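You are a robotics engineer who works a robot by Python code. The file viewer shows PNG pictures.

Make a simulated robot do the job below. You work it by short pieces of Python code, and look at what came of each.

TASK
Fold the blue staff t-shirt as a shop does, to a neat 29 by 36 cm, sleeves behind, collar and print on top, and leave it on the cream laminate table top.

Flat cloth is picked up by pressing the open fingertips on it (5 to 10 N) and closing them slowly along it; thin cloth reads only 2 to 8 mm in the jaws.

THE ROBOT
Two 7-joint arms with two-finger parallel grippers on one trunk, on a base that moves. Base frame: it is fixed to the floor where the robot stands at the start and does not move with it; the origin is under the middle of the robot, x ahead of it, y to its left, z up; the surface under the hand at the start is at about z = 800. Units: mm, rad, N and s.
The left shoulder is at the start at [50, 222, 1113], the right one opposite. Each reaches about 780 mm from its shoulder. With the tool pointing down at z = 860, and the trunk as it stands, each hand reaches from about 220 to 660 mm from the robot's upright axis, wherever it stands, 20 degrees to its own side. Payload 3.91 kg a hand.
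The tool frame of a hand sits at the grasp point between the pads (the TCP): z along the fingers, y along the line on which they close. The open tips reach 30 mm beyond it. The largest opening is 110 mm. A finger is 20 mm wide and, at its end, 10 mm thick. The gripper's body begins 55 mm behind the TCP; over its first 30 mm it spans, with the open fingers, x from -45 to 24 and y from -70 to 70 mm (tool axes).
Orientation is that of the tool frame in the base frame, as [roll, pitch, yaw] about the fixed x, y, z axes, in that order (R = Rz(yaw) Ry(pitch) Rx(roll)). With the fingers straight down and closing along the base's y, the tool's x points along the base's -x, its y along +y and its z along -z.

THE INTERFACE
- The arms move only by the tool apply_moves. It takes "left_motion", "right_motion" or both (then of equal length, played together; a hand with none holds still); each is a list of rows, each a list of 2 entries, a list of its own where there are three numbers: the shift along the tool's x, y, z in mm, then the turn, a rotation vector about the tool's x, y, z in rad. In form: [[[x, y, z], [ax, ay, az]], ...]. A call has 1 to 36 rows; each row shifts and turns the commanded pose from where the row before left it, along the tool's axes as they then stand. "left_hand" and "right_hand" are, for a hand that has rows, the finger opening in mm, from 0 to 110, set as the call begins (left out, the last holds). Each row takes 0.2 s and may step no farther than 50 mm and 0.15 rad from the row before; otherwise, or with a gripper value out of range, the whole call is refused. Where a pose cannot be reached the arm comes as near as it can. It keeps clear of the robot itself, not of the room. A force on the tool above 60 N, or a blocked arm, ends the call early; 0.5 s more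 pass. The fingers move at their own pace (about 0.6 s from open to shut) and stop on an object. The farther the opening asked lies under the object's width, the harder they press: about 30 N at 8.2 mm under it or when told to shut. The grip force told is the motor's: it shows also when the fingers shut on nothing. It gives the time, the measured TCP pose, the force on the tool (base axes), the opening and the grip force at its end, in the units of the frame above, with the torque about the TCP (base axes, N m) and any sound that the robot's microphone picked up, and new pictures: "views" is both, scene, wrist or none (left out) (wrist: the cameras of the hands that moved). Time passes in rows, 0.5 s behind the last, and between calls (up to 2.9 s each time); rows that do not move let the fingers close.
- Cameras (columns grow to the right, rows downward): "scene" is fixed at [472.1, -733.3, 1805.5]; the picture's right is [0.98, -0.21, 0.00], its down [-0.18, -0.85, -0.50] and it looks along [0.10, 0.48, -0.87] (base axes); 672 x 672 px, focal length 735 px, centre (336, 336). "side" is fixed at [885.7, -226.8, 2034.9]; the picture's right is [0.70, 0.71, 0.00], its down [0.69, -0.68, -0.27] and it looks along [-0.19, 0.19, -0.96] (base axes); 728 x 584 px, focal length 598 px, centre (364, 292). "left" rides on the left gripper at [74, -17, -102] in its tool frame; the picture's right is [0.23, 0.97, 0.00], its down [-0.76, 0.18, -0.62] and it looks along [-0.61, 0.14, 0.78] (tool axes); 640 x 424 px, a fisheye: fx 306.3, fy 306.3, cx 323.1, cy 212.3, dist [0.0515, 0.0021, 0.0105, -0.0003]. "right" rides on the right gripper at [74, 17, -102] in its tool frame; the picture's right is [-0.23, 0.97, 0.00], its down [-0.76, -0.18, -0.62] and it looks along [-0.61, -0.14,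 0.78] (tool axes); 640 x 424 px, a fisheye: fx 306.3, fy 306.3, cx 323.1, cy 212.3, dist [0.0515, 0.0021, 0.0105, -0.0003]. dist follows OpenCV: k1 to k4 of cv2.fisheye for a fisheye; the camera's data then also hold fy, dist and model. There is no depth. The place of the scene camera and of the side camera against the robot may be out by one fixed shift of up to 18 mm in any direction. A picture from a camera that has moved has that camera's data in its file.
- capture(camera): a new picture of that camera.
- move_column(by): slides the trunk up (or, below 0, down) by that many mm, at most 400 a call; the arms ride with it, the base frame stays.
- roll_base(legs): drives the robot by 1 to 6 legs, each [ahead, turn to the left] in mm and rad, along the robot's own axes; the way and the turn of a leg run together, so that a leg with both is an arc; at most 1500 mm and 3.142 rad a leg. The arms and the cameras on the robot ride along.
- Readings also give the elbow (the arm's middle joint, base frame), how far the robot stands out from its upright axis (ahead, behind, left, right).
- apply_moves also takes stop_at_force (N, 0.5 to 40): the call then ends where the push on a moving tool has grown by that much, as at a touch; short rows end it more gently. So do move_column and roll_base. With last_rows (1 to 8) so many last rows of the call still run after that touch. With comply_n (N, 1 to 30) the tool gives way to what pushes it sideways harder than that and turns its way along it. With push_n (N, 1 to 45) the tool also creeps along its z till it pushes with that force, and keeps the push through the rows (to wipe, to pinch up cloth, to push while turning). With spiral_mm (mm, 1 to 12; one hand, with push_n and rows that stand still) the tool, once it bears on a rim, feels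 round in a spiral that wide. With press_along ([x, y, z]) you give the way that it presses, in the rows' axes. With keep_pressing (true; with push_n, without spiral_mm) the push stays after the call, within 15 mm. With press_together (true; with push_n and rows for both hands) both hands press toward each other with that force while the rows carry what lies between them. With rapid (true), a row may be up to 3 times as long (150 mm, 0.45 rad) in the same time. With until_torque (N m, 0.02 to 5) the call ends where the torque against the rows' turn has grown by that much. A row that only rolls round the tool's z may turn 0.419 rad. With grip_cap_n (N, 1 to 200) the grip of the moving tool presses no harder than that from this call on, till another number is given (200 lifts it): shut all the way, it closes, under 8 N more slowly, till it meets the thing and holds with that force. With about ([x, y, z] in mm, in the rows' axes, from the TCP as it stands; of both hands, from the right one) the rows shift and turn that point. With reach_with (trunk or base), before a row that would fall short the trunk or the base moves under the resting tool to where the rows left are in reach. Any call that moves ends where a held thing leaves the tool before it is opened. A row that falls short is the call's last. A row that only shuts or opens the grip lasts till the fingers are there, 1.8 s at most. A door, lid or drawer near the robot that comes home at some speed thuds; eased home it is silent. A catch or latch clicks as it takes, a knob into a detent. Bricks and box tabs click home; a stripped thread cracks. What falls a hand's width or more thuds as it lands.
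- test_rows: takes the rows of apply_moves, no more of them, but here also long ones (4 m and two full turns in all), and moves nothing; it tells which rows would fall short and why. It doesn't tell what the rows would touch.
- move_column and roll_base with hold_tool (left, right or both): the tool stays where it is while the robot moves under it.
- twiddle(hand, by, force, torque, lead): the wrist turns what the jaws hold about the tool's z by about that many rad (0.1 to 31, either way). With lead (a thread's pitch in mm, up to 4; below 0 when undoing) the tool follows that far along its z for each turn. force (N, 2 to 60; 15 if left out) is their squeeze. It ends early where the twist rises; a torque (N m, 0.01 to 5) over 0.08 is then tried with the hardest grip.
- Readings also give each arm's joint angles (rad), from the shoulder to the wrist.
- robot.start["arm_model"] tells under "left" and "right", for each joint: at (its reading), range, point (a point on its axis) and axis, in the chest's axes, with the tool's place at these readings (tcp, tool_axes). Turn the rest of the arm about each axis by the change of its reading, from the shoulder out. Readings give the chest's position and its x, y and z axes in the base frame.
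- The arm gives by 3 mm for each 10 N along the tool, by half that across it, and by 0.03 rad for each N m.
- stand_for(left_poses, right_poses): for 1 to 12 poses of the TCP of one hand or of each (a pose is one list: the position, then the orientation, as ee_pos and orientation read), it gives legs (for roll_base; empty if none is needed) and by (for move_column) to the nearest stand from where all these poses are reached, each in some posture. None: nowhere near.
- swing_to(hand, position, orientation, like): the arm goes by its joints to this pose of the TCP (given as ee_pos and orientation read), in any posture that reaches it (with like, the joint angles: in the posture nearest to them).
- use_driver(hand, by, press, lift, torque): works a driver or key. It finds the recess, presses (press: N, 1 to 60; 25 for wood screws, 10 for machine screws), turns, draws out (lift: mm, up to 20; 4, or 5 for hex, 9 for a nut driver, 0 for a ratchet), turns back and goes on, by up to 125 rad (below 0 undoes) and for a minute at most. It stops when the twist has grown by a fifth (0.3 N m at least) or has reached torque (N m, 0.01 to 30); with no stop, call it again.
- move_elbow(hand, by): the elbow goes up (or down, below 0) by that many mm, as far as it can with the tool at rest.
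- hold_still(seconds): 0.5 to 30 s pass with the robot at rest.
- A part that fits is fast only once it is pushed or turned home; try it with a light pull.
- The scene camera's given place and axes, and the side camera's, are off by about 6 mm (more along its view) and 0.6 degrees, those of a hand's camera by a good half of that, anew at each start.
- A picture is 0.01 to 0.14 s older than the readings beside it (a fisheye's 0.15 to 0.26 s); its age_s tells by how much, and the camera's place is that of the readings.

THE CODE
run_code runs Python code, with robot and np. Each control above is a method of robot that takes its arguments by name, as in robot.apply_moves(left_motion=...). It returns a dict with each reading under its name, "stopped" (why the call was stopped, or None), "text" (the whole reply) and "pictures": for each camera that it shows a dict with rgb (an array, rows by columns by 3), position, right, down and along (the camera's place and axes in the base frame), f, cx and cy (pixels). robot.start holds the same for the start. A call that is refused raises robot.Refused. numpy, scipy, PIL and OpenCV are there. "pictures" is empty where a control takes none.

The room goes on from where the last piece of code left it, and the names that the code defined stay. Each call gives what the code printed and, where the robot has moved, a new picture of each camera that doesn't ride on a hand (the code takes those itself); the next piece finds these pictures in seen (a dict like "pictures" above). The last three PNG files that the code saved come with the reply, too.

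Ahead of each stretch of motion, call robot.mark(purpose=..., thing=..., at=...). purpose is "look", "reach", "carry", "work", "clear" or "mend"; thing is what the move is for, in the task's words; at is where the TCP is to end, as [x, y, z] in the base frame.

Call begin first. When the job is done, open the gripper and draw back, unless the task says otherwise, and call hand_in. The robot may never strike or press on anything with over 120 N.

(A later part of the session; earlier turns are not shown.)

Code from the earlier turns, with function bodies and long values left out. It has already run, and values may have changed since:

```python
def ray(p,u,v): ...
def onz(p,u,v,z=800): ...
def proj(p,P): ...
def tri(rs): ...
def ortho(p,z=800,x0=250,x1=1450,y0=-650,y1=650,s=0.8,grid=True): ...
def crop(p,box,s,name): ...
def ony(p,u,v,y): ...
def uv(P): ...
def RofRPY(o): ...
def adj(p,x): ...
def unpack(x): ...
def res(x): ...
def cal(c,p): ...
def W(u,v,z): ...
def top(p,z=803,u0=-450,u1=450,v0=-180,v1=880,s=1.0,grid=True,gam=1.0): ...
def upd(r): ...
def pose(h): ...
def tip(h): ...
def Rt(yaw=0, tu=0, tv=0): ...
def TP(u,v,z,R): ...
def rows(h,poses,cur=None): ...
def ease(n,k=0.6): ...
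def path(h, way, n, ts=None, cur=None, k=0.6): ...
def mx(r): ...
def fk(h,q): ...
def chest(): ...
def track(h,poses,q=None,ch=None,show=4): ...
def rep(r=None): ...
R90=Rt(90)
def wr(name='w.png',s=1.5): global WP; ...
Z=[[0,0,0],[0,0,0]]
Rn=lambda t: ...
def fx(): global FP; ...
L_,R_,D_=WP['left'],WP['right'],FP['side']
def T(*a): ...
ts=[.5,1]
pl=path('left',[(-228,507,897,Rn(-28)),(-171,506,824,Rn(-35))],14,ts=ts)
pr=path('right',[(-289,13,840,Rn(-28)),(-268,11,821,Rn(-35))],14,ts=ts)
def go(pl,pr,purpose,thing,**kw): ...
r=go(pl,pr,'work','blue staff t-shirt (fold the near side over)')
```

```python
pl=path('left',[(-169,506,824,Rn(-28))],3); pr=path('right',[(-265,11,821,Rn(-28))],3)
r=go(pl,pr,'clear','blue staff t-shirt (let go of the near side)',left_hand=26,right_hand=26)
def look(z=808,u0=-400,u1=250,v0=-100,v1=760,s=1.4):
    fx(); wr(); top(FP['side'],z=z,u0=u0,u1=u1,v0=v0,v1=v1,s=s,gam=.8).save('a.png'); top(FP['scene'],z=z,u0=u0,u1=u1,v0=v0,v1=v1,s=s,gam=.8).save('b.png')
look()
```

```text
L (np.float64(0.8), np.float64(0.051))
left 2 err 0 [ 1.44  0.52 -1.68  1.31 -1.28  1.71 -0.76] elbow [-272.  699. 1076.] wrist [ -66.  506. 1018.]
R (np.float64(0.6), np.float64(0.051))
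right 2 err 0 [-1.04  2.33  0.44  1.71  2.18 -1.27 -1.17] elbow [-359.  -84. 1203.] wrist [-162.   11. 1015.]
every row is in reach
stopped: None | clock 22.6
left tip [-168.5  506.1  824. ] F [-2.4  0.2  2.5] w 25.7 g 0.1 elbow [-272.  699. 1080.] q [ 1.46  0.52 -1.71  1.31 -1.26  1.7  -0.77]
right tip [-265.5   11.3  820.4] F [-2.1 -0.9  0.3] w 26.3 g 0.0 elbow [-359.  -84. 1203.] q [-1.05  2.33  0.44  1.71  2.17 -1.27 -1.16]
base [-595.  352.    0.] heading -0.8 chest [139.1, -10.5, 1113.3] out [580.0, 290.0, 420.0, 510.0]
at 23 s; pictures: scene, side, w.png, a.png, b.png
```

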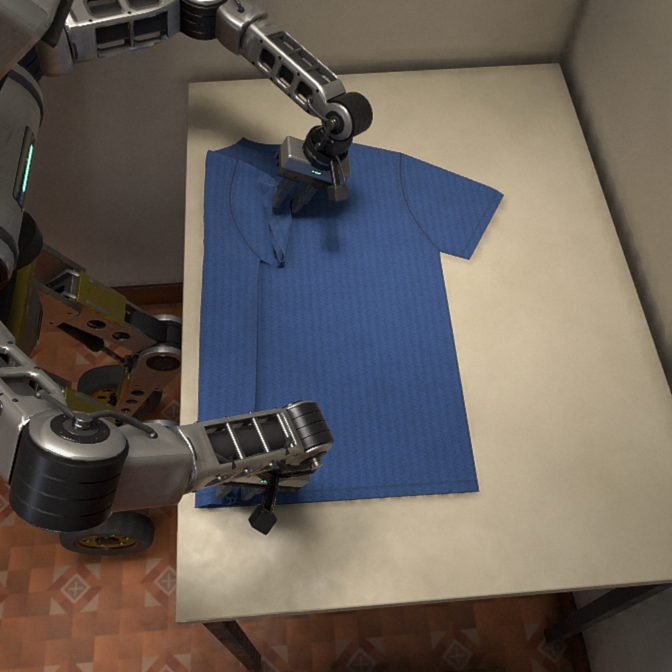

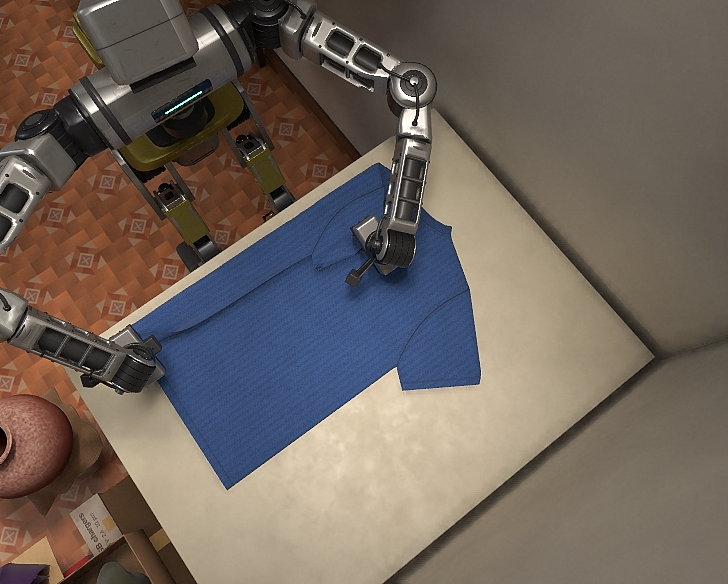

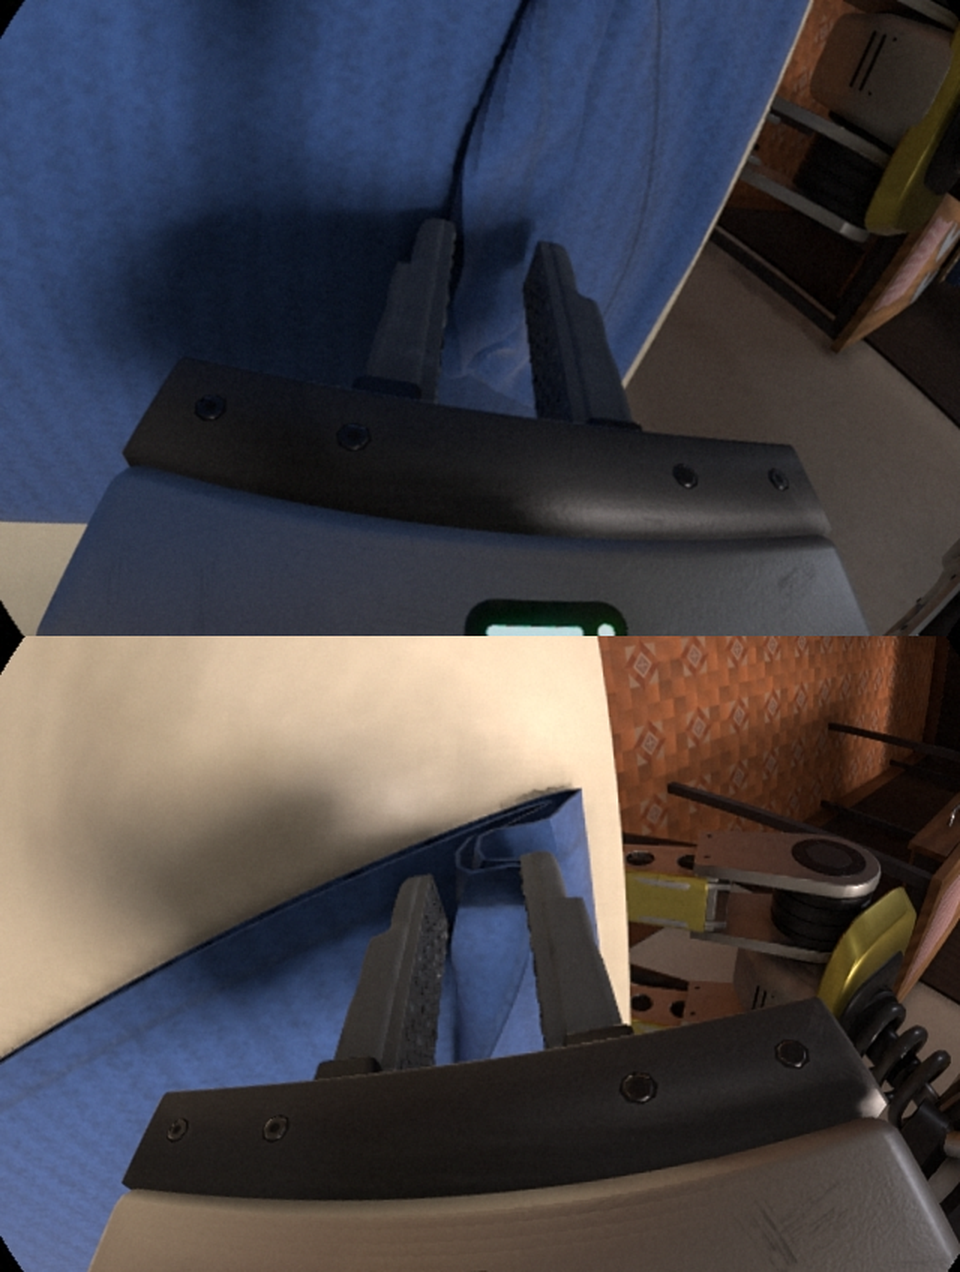

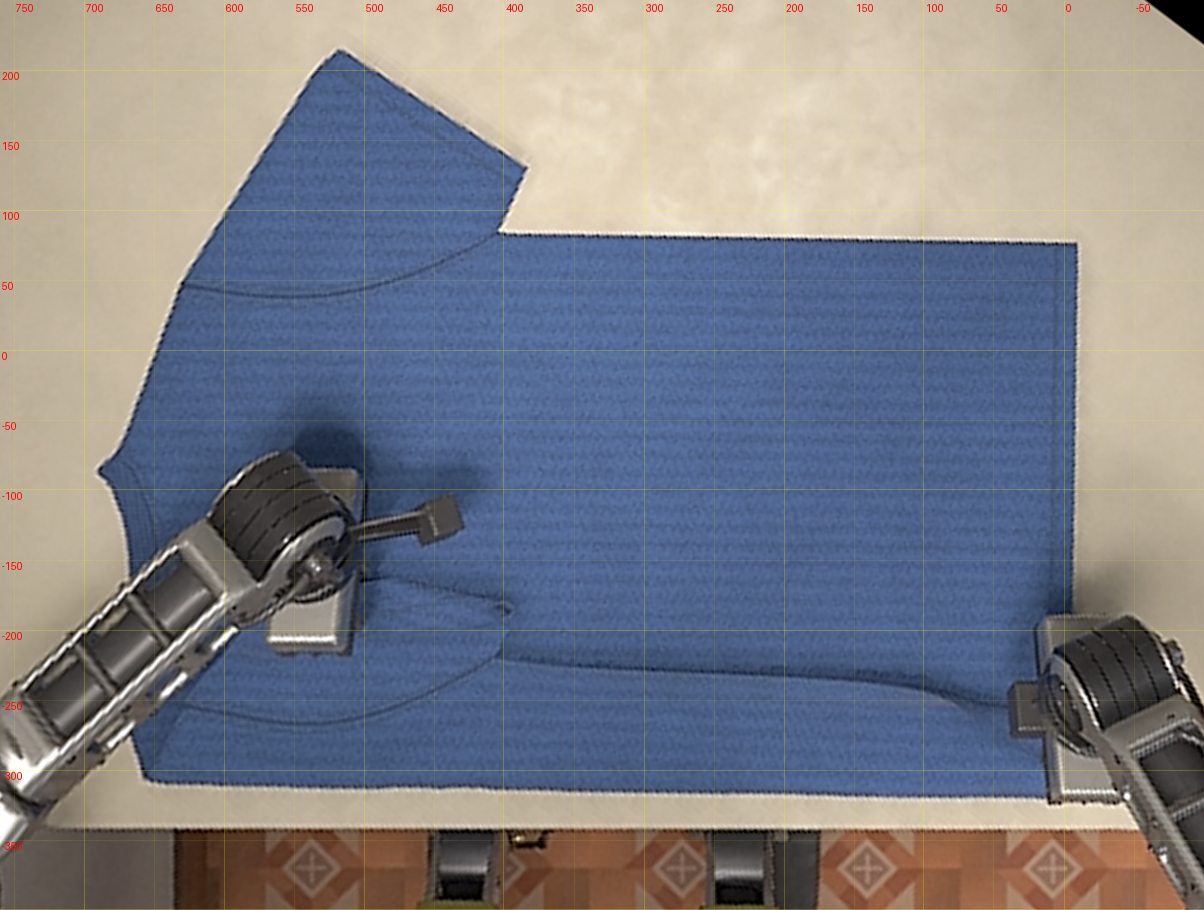

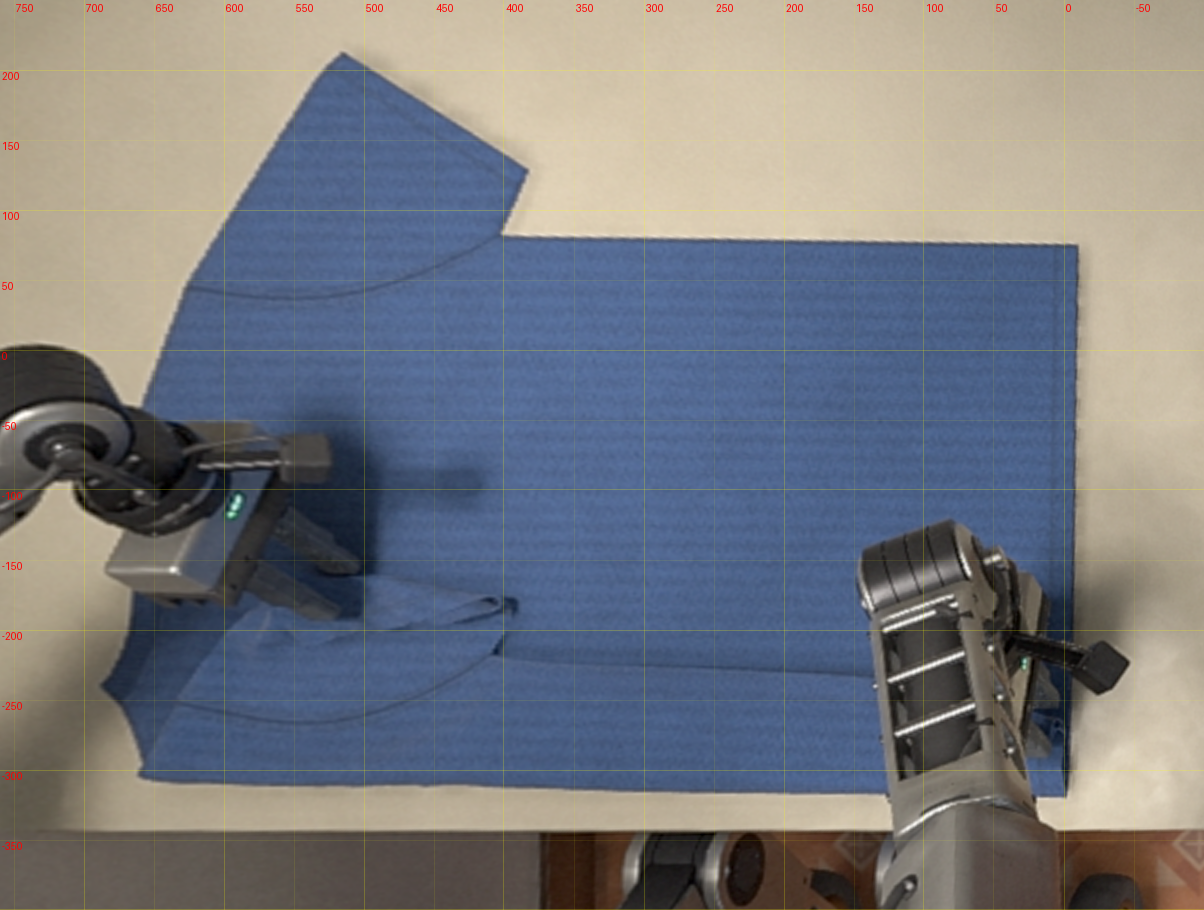

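```python
ts=[.22,.72,1]
pl=path('left',[(-164,508,813,Rn(-3)),(-75,512,812,Rn(0)),(-45,514,845,Rn(0))],18,ts=ts,k=0.2)
pr=path('right',[(-260,11,814,Rn(-3)),(-190,10,812,Rn(0)),(-150,10,845,Rn(0))],18,ts=ts,k=0.2)
r=go(pl,pr,'work','blue staff t-shirt (smooth out the cuff and the hem corner)')
look()
```

```text
L (np.float64(13.7), np.float64(0.109))
left 6 err 0 [ 1.51  0.68 -1.75  1.7  -1.62  1.38 -0.53] elbow [-295.  743. 1094.] wrist [-137.  509. 1032.]
left 13 err 0 [ 1.5   0.54 -1.72  1.34 -1.58  1.37 -0.75] elbow [-273.  705. 1092.] wrist [ -66.  513. 1036.]
left 17 err 0 [ 1.55  0.5  -1.7   1.23 -1.54  1.43 -0.82] elbow [-267.  694. 1104.] wrist [ -45.  514. 1065.]
R (np.float64(10.7), np.float64(0.109))
right 6 err 0 [-0.79  2.15  0.27  2.04  1.74 -0.9  -0.88] elbow [-418. -119. 1217.] wrist [-238.   11. 1033.]
right 13 err 0 [-0.95  2.26  0.42  1.8   1.87 -0.89 -1.  ] elbow [-381.  -97. 1212.] wrist [-179.   10. 1036.]
right 17 err 0 [-0.95  2.3   0.49  1.7   1.97 -0.98 -1.08] elbow [-374.  -89. 1219.] wrist [-150.   10. 1065.]
every row is in reach
stopped: None | clock 27.2
left tip [-45.  514.3 845.1] F [-2.1 -0.2  1.9] w 25.7 g 0.0 elbow [-267.  695. 1101.] q [ 1.53  0.5  -1.67  1.23 -1.56  1.45 -0.82]
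right tip [-150.4    9.8  845.1] F [-0.7 -0.7 -0.9] w 26.3 g 0.2 elbow [-373.  -88. 1219.] q [-0.95  2.3   0.49  1.69  1.98 -0.98 -1.08]
base [-595.  352.    0.] heading -0.8 chest [139.1, -10.5, 1112.7] out [600.0, 290.0, 410.0, 510.0]
at 27 s; pictures: scene, side, w.png, a.png, b.png
```

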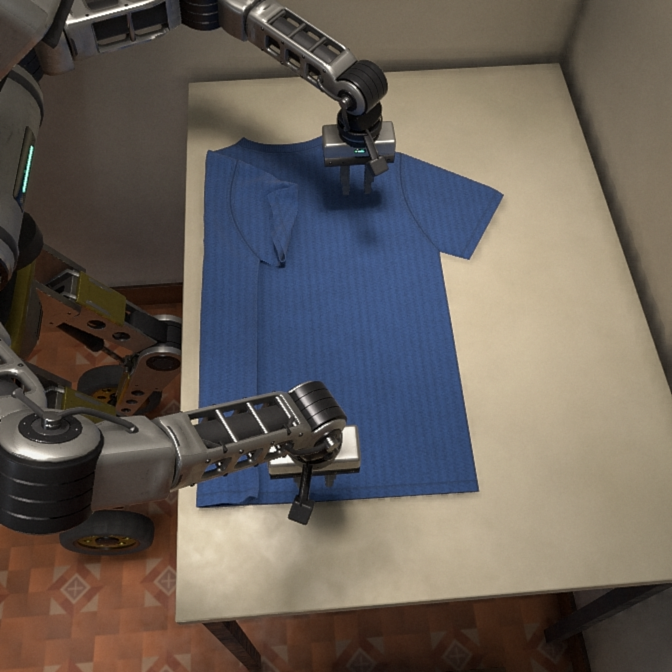

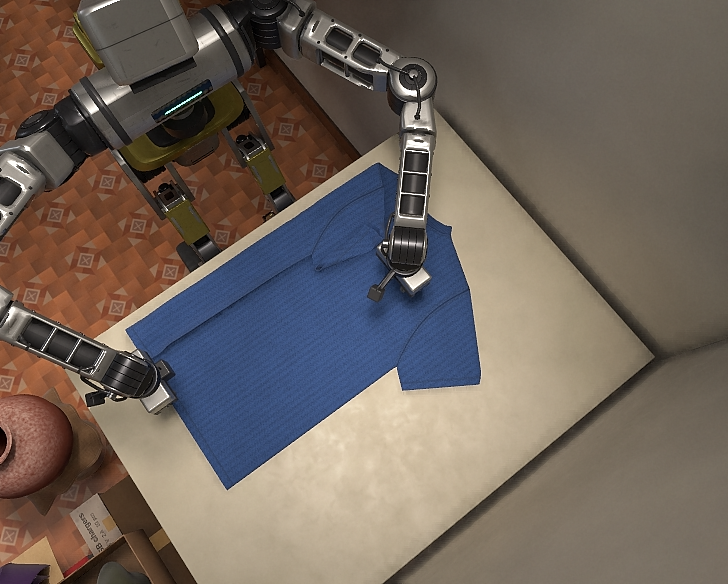

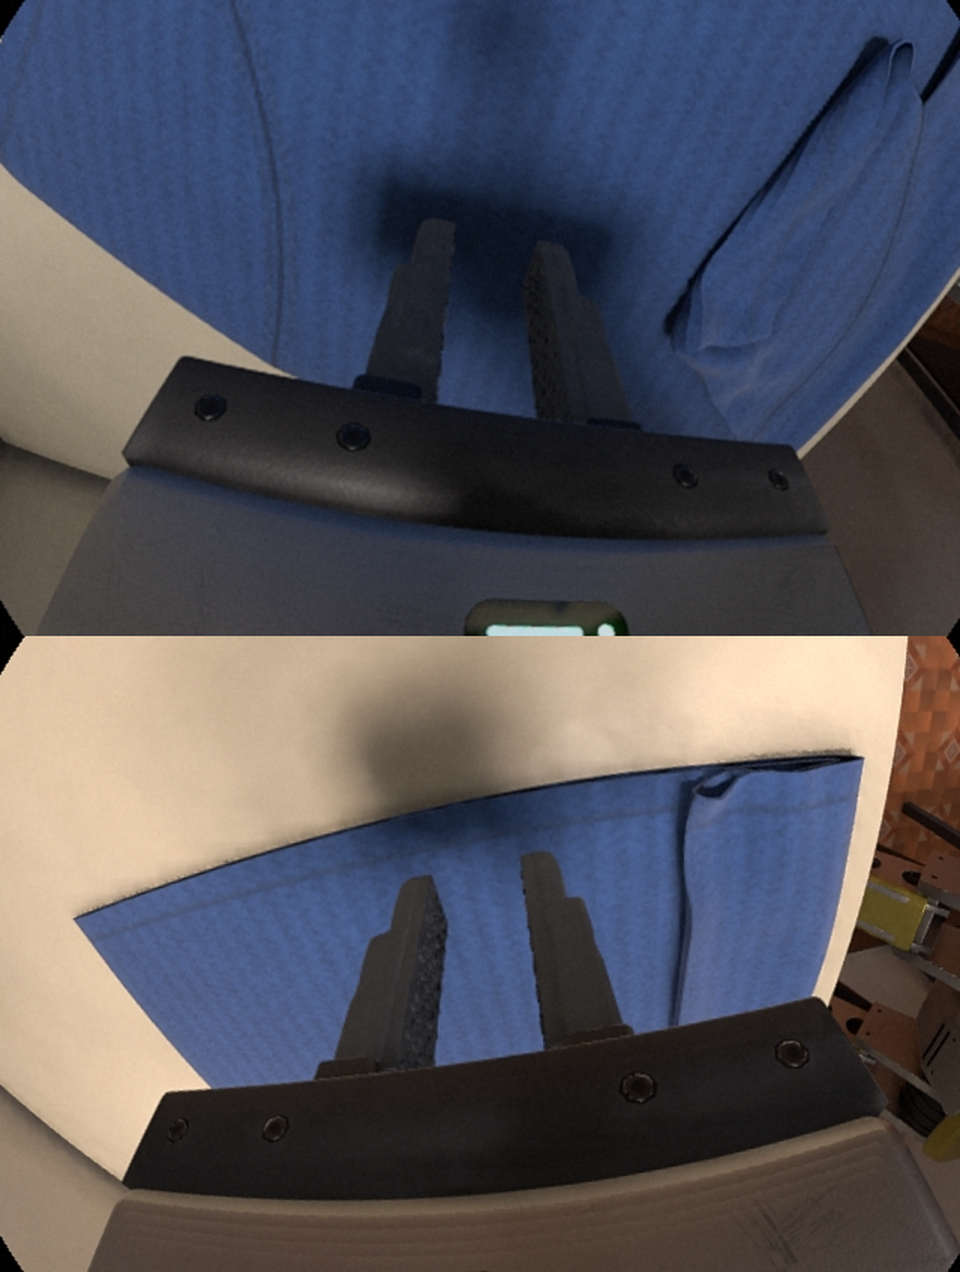

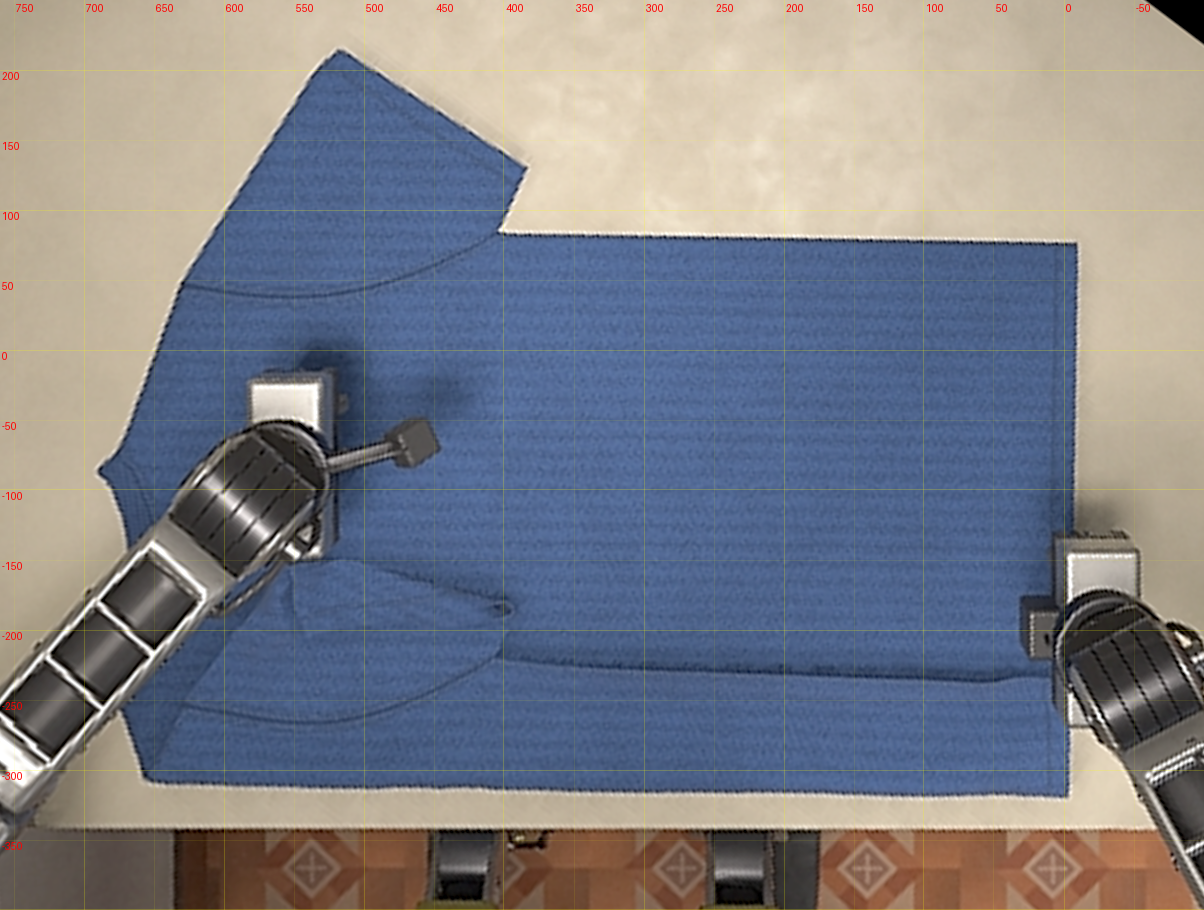

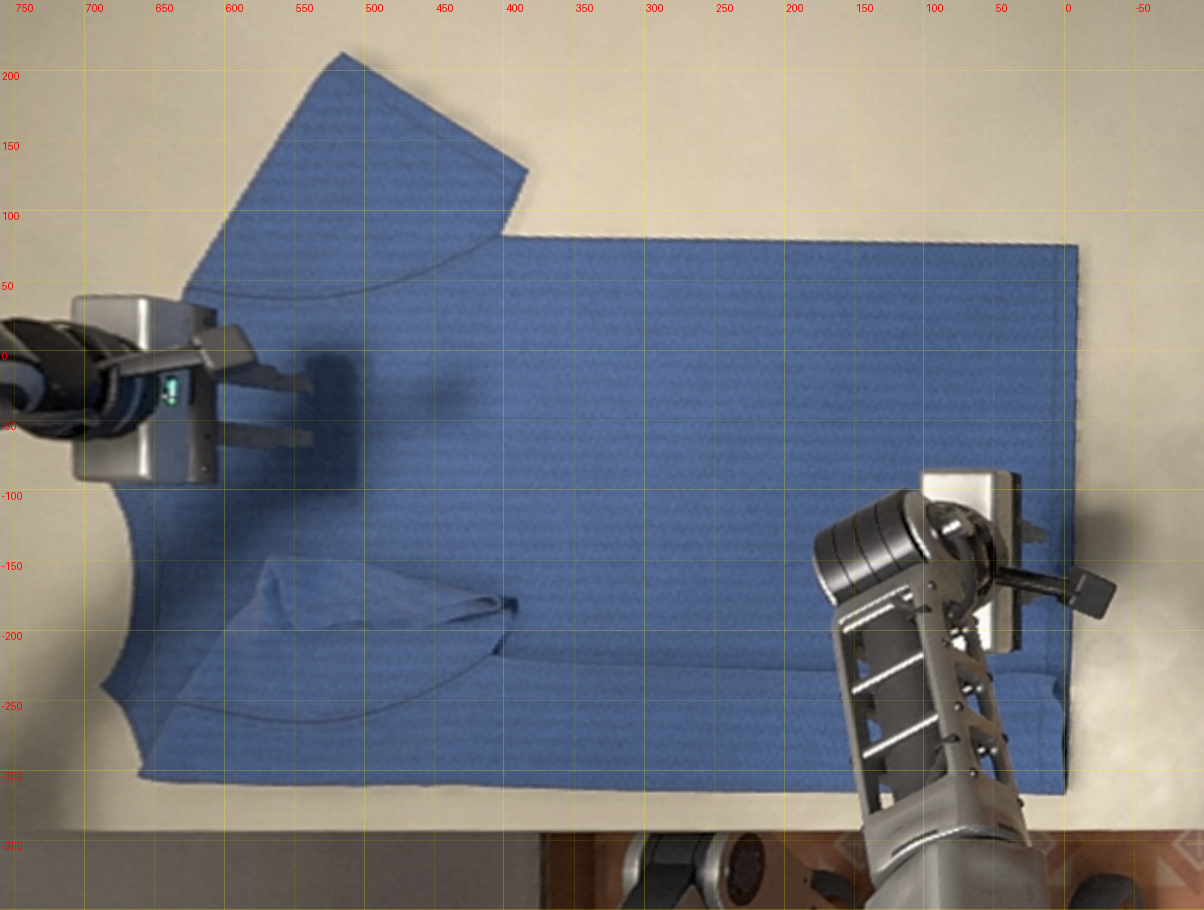

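```python
robot.mark(purpose='reach',thing='blue staff t-shirt (far sleeve and far hem corner)',at=W(168,514,846).round().tolist())
r=robot.roll_base(legs=[[160,0.0]]); rep(r)
if r['stopped'] is None:
    pl=path('left',[(150,514,835,R90),(168,514,816,R90)],6); pr=path('right',[(36,9,835,R90),(49,8,816,R90)],6)
    r=go(pl,pr,'reach','blue staff t-shirt (far sleeve and far hem corner)',left_hand=40,right_hand=40)
    wr(); top(WP['left'],z=804,u0=70,u1=250,v0=430,v1=610,s=4).save('a.png'); top(WP['right'],z=804,u0=-40,u1=140,v0=-70,v1=110,s=4).save('b.png')
```

```text
stopped: stopped in leg 1: the robot was blocked (the scanner: something stands in the base's way); the commanded pose is now the measured one | clock 33.0
left tip [ 99.5 511.6 845. ] F [-1.7 -0.3  2.7] w 25.7 g 0.0 elbow [-122.  692. 1101.] q [ 1.53  0.5  -1.67  1.23 -1.56  1.45 -0.82]
right tip [ -5.9   7.  845.1] F [-1.5 -0.6  0. ] w 26.3 g 0.0 elbow [-229.  -91. 1219.] q [-0.95  2.3   0.49  1.69  1.98 -0.98 -1.09]
base [-447.  352.    0.] heading -0.9 chest [281.8, -32.5, 1112.7] out [600.0, 290.0, 410.0, 510.0]
at 33 s; pictures: scene, side
```

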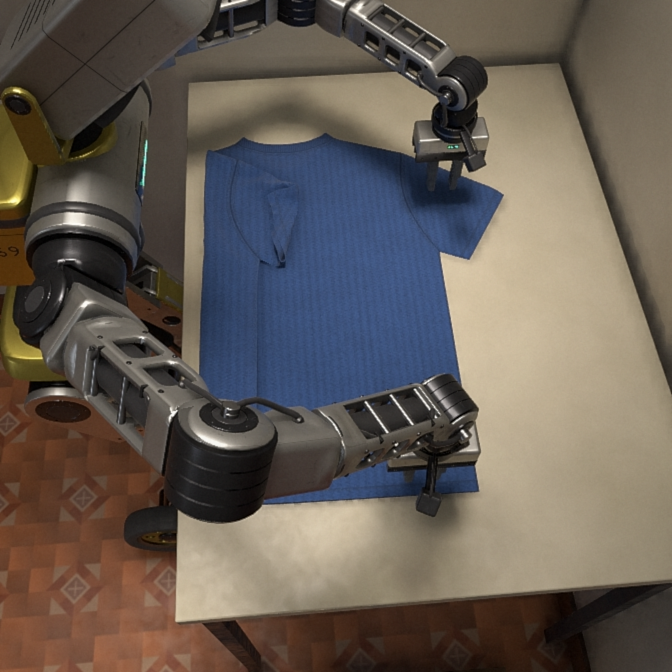

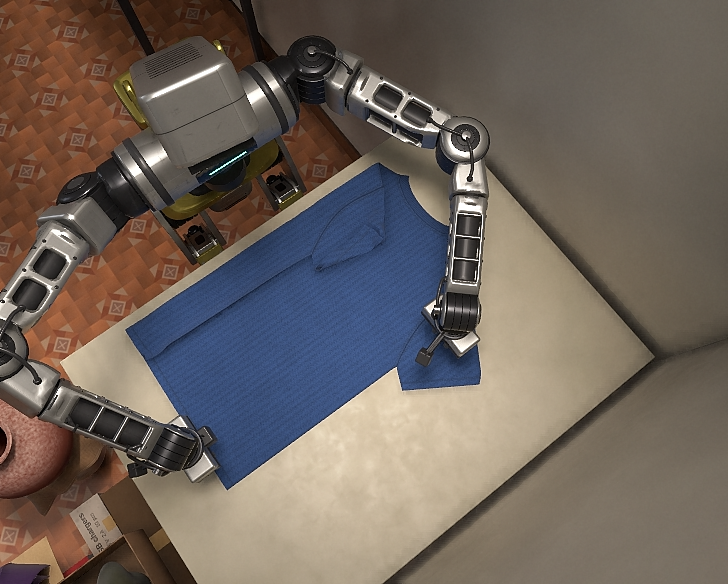

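```python
pl=path('left',[(146,513,835,R90),(162,513,815,R90)],6); pr=path('right',[(34,8,835,R90),(48,8,815,R90)],6)
r=go(pl,pr,'reach','blue staff t-shirt (far sleeve and far hem corner)',left_hand=40,right_hand=40)
wr(); top(WP['left'],z=804,u0=70,u1=250,v0=430,v1=610,s=4).save('a.png'); top(WP['right'],z=804,u0=-40,u1=140,v0=-70,v1=110,s=4).save('b.png')
```

```text
L (np.float64(14.9), np.float64(0.002))
left 5 err 0 [ 1.46  0.24 -1.66  0.68 -1.54  1.41 -1.12] elbow [-103.  619. 1079.] wrist [ 162.  513. 1035.]
R (np.float64(13.2), np.float64(0.002))
right 5 err 0 [-1.15  2.45  0.56  1.41  2.1  -0.96 -1.22] elbow [-184.  -59. 1193.] wrist [  48.    8. 1035.]
every row is in reach
stopped: None | clock 34.6
left tip [161.3 512.8 815.1] F [-2.4 -0.5  2.9] w 39.7 g 0.1 elbow [-103.  619. 1079.] q [ 1.46  0.24 -1.66  0.68 -1.55  1.42 -1.11]
right tip [ 47.9   8.6 815.3] F [-1.7 -0.8  0.9] w 40.3 g 0.1 elbow [-187.  -63. 1189.] q [-1.17  2.43  0.59  1.41  2.07 -0.97 -1.2 ]
base [-447.  352.    0.] heading -0.9 chest [281.7, -32.5, 1112.7] out [660.0, 290.0, 340.0, 480.0]
at 35 s; pictures: scene, side, w.png, a.png, b.png
```

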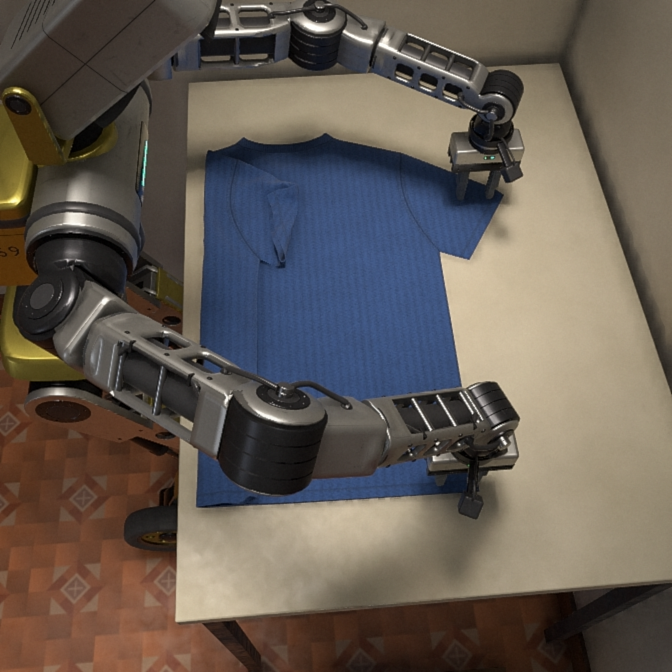

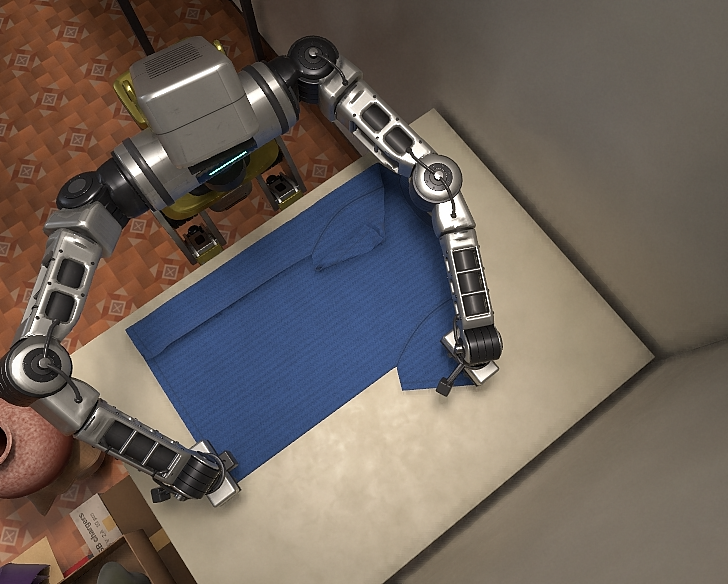

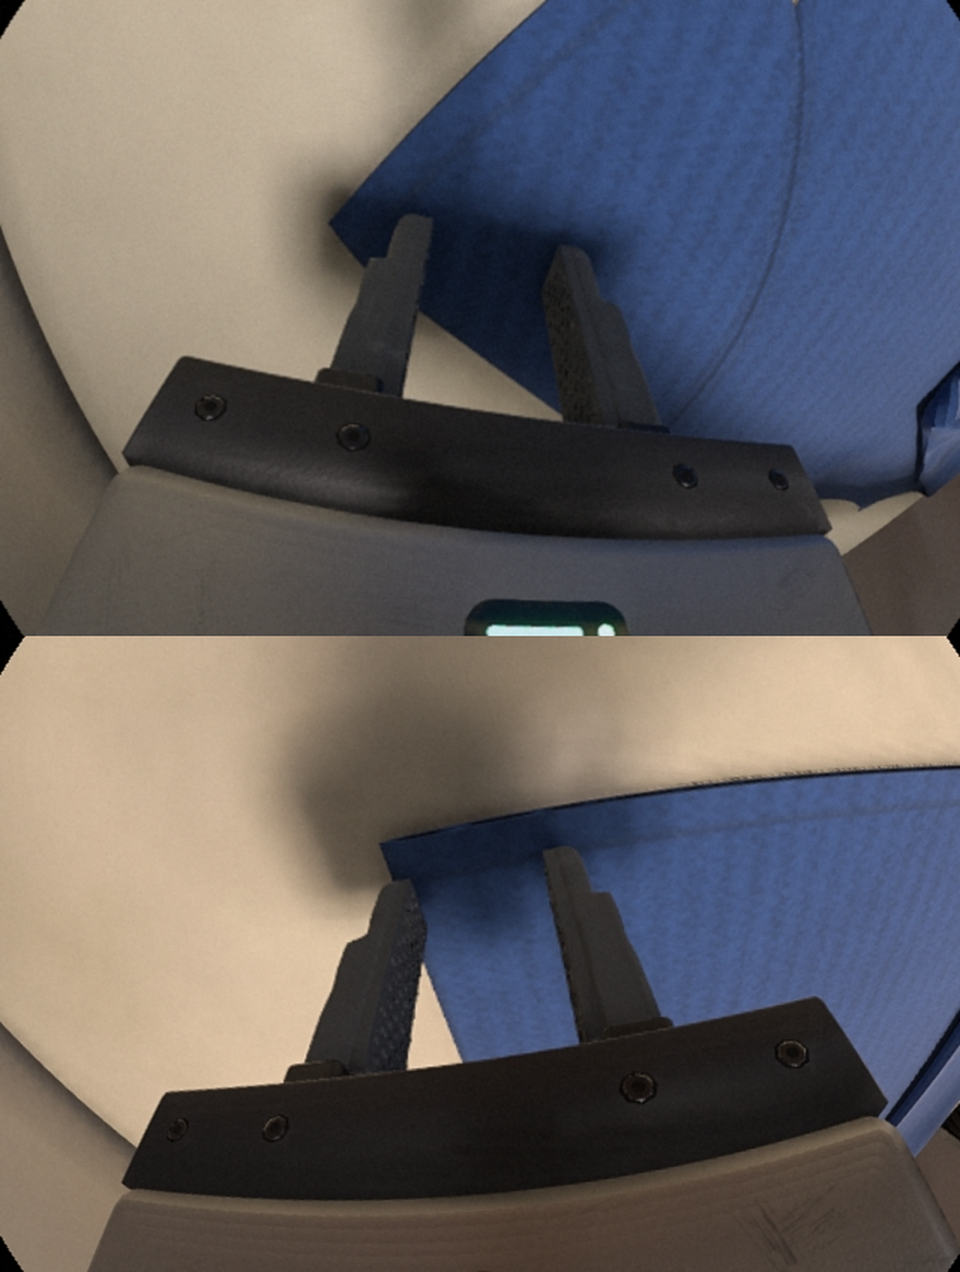

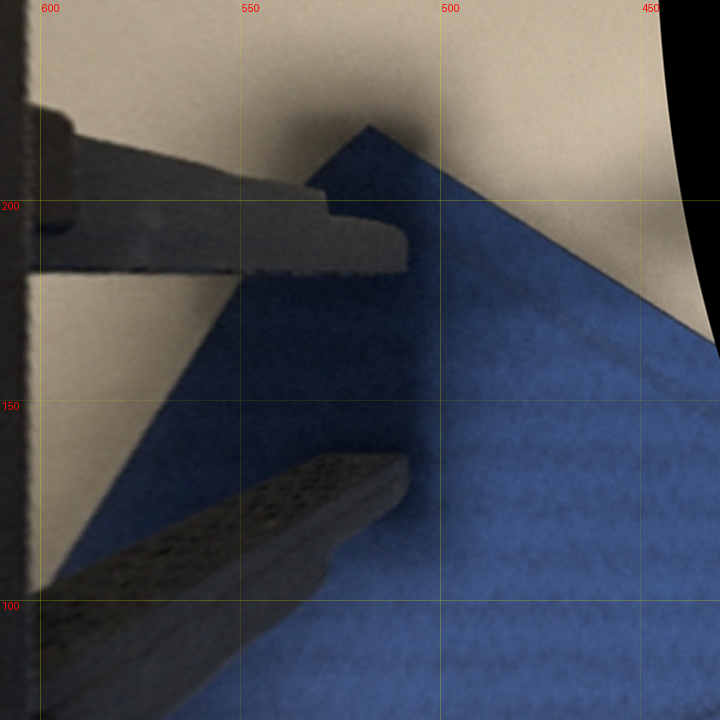

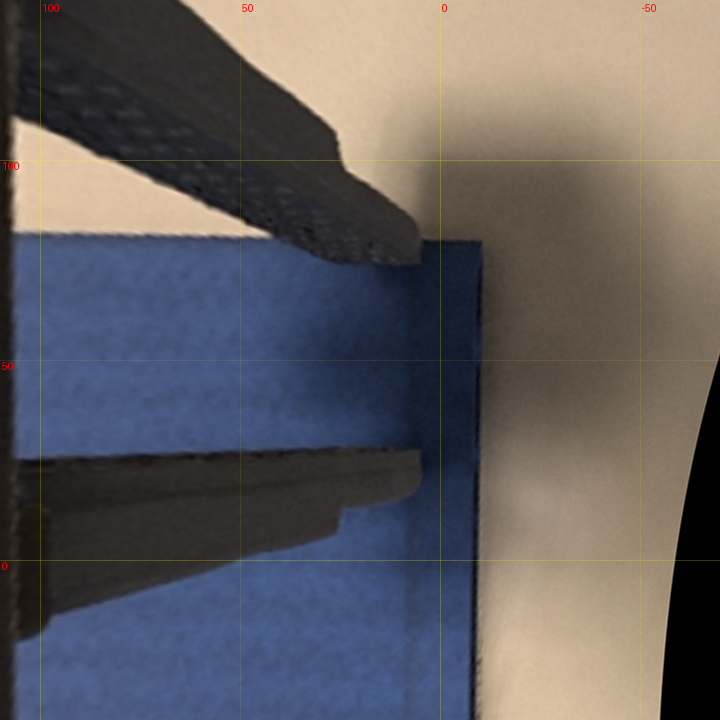

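```python
pl=[TP(166,513,809,R90),TP(167,513,804.5,R90)]; pr=[TP(51,8,810,R90),TP(52,8,806,R90)]
robot.mark(purpose='reach',thing='blue staff t-shirt (far sleeve and far hem corner)',at=W(167,513,832).round().tolist())
r=robot.apply_moves(left_motion=rows('left',pl)+[Z]*6,right_motion=rows('right',pr)+[Z]*6,push_n=9); rep(r)
if r['left_ft_force'][2]>7.5 and r['right_ft_force'][2]>6:
    robot.mark(purpose='work',thing='blue staff t-shirt (pinch up the far side)',at=pose('left')[0].round().tolist())
    r=robot.apply_moves(left_motion=[Z]*7,right_motion=[Z]*7,left_hand=0,right_hand=0,push_n=9,grip_cap_n=25); rep(r)
look()
```

```text
stopped: None | clock 36.4
left tip [167.2 513.7 802.4] F [-3.1 -0.2  7.7] w 39.7 g 0.1 elbow [-102.  603. 1071.] q [ 1.44  0.19 -1.66  0.56 -1.55  1.4  -1.18]
right tip [ 52.4   7.6 802.4] F [-2.7 -0.6 10.4] w 40.5 g 0.6 elbow [-174.  -46. 1192.] q [-1.17  2.51  0.49  1.36  2.19 -0.9  -1.26]
base [-447.  352.    0.] heading -0.9 chest [280.6, -32.1, 1112.8] out [670.0, 290.0, 320.0, 460.0]
stopped: None | clock 38.9
left tip [166.8 513.  802.5] F [-1.3 -0.7  7.6] w 3.2 g 29.7 elbow [-102.  606. 1071.] q [ 1.44  0.2  -1.66  0.58 -1.55  1.39 -1.17]
right tip [ 52.8   8.2 802.4] F [-1.6 -1.5 10.6] w 4.2 g 29.7 elbow [-173.  -45. 1193.] q [-1.17  2.51  0.48  1.37  2.19 -0.89 -1.26]
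base [-447.  352.    0.] heading -0.9 chest [280.8, -32.1, 1112.8] out [670.0, 290.0, 320.0, 460.0]
at 39 s; pictures: scene, side, w.png, a.png, b.png
```

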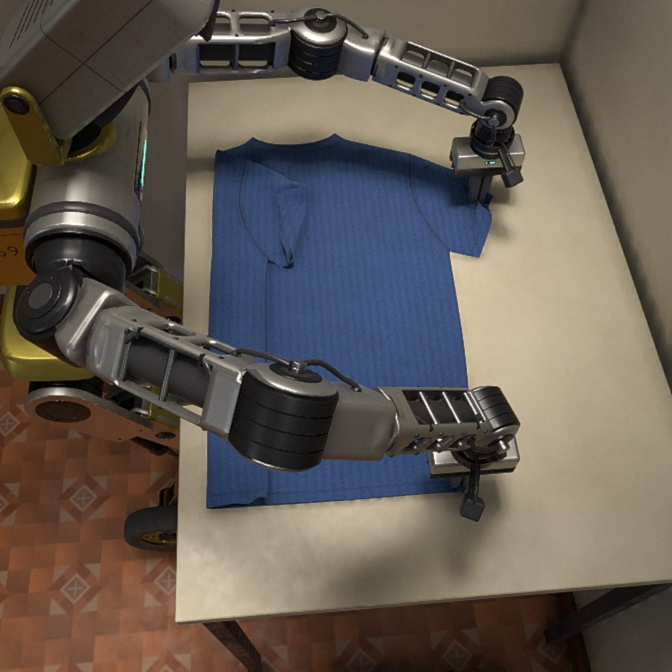

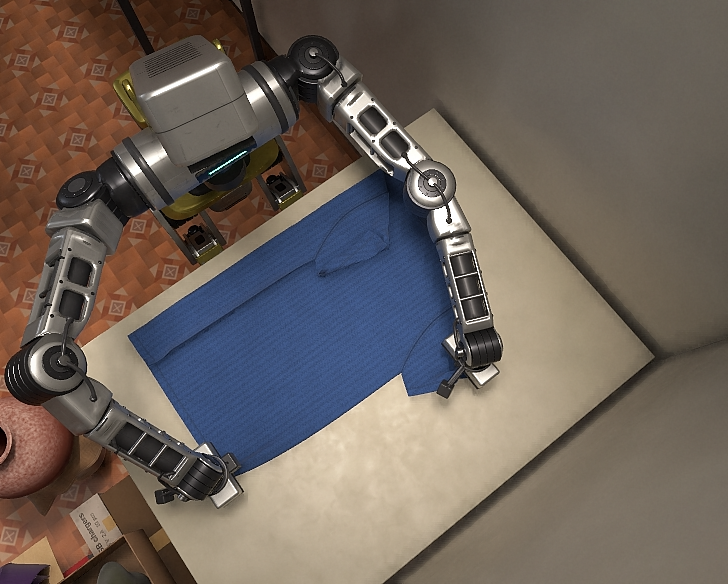

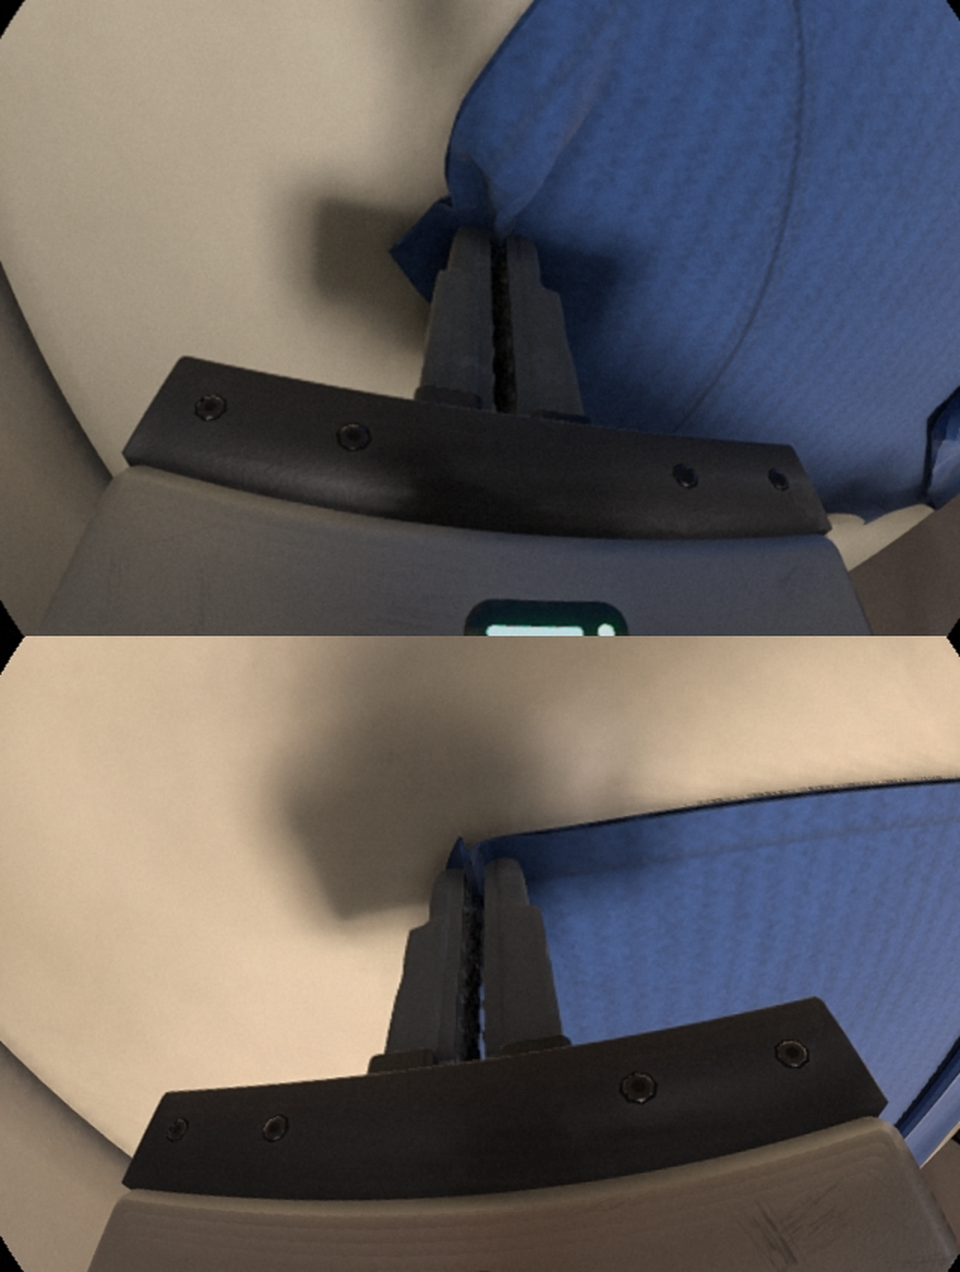

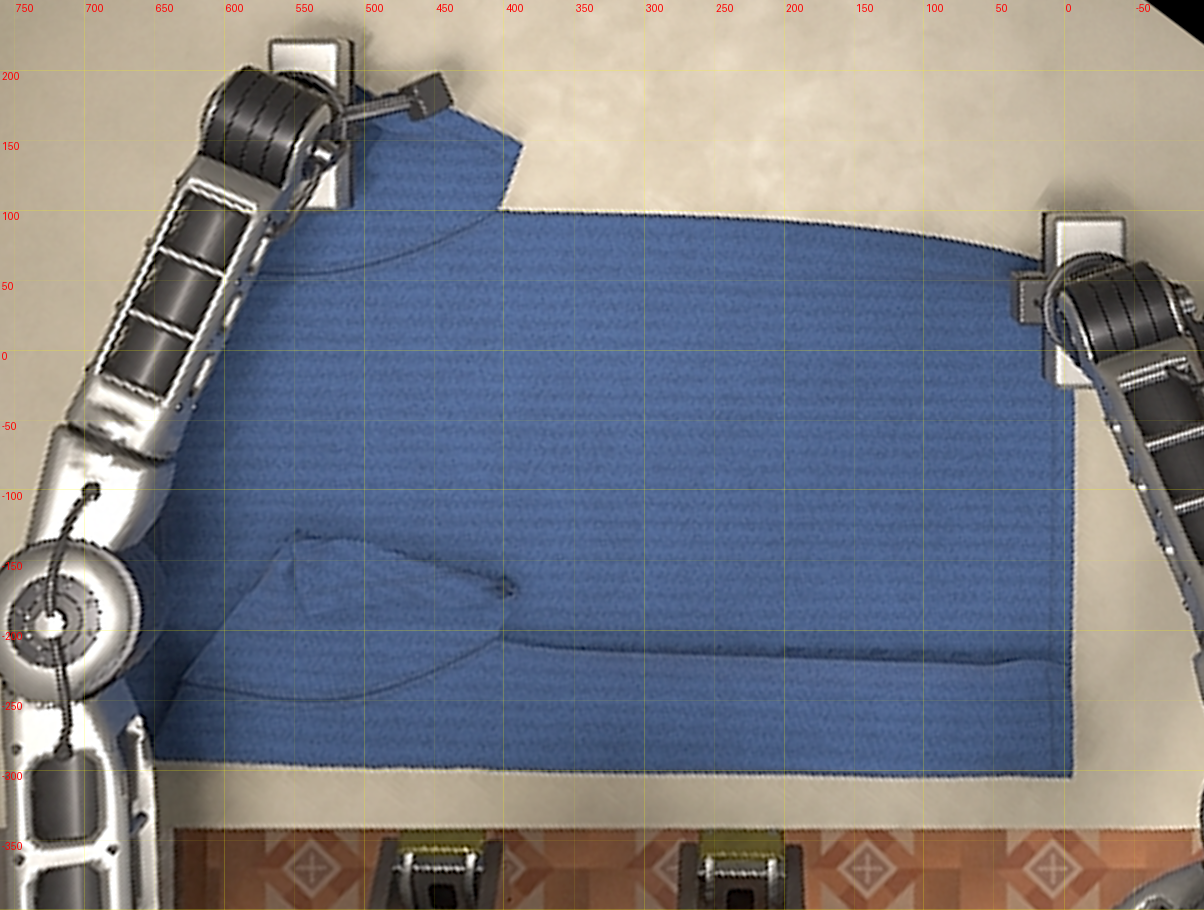

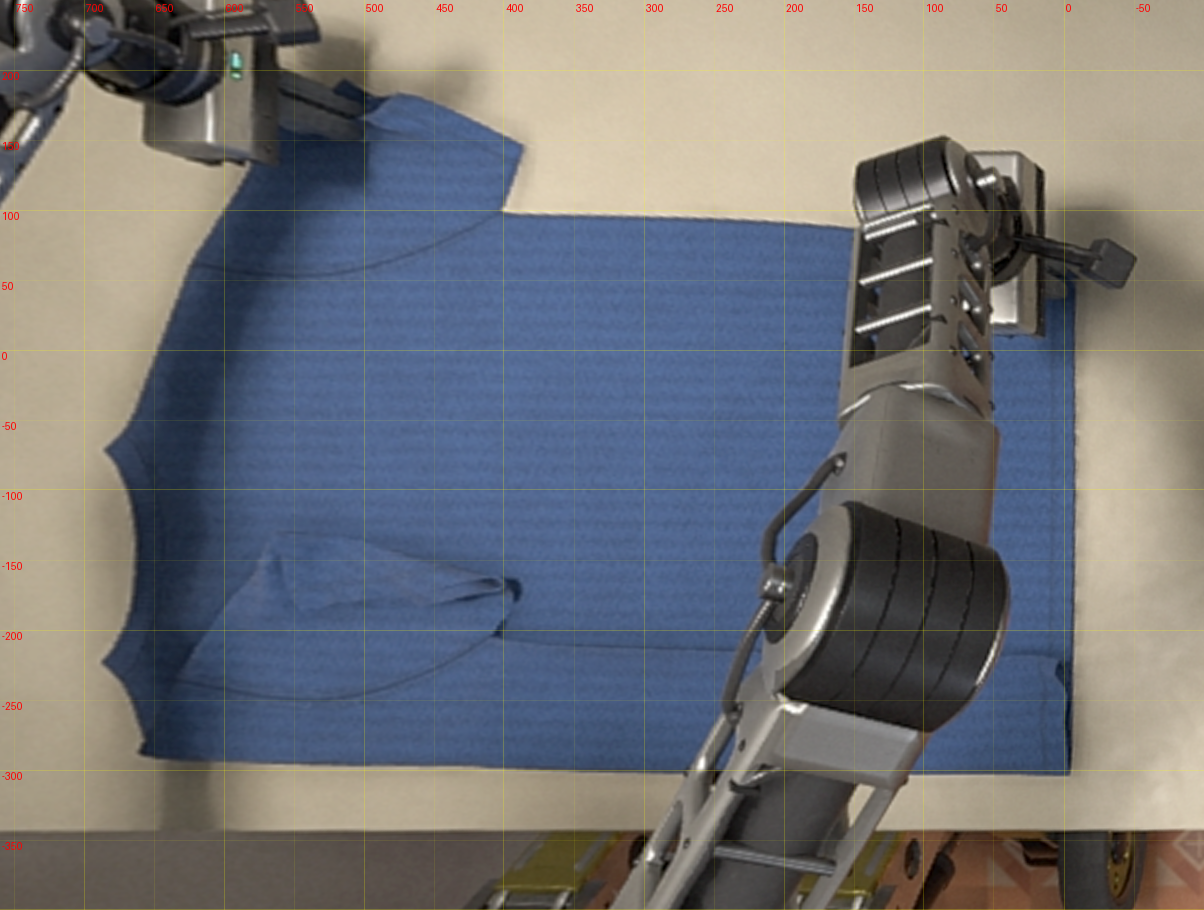

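```python
ts=[.12,.55,1]
pl=path('left',[(158,513,828,Rn(2)),(104,513,908,Rn(9)),(8,513,958,Rn(17))],14,ts=ts)
pr=path('right',[(50,8,814,Rn(2)),(31,8,841,Rn(9)),(-4,8,858,Rn(17))],14,ts=ts)
r=go(pl,pr,'work','blue staff t-shirt (lift the far side)')
look()
```

```text
L (np.float64(21.1), np.float64(0.028))
left 6 err 0 [ 1.63  0.56 -1.66  1.36 -1.61  1.44 -0.75] elbow [-132.  709. 1128.] wrist [  80.  513. 1118.]
left 13 err 0 [ 1.77  0.83 -1.62  2.   -1.68  1.49 -0.37] elbow [-181.  773. 1156.] wrist [ -56.  513. 1168.]
R (np.float64(7.8), np.float64(0.028))
right 6 err 0 [-0.93  2.42  0.36  1.65  2.04 -0.74 -1.1 ] elbow [-212.  -66. 1234.] wrist [   2.    8. 1056.]
right 13 err 0 [-0.68  2.39  0.13  1.96  1.76 -0.52 -0.82] elbow [-255.  -77. 1271.] wrist [ -68.    8. 1068.]
every row is in reach
stopped: None | clock 42.2
left tip [  9.2 513.2 955.3] F [-0.6 -1.2  2.2] w 3.1 g 30.2 elbow [-179.  773. 1151.] q [ 1.75  0.83 -1.6   2.   -1.69  1.5  -0.37]
right tip [ -4.7   8.  853.4] F [-0.7 -0.7 -0.5] w 4.1 g 30.1 elbow [-262.  -96. 1251.] q [-0.7   2.3   0.21  1.96  1.67 -0.61 -0.79]
base [-447.  352.    0.] heading -0.9 chest [281.9, -32.5, 1111.7] out [480.0, 290.0, 490.0, 520.0]
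at 42 s; pictures: scene, side, w.png, a.png, b.png
```

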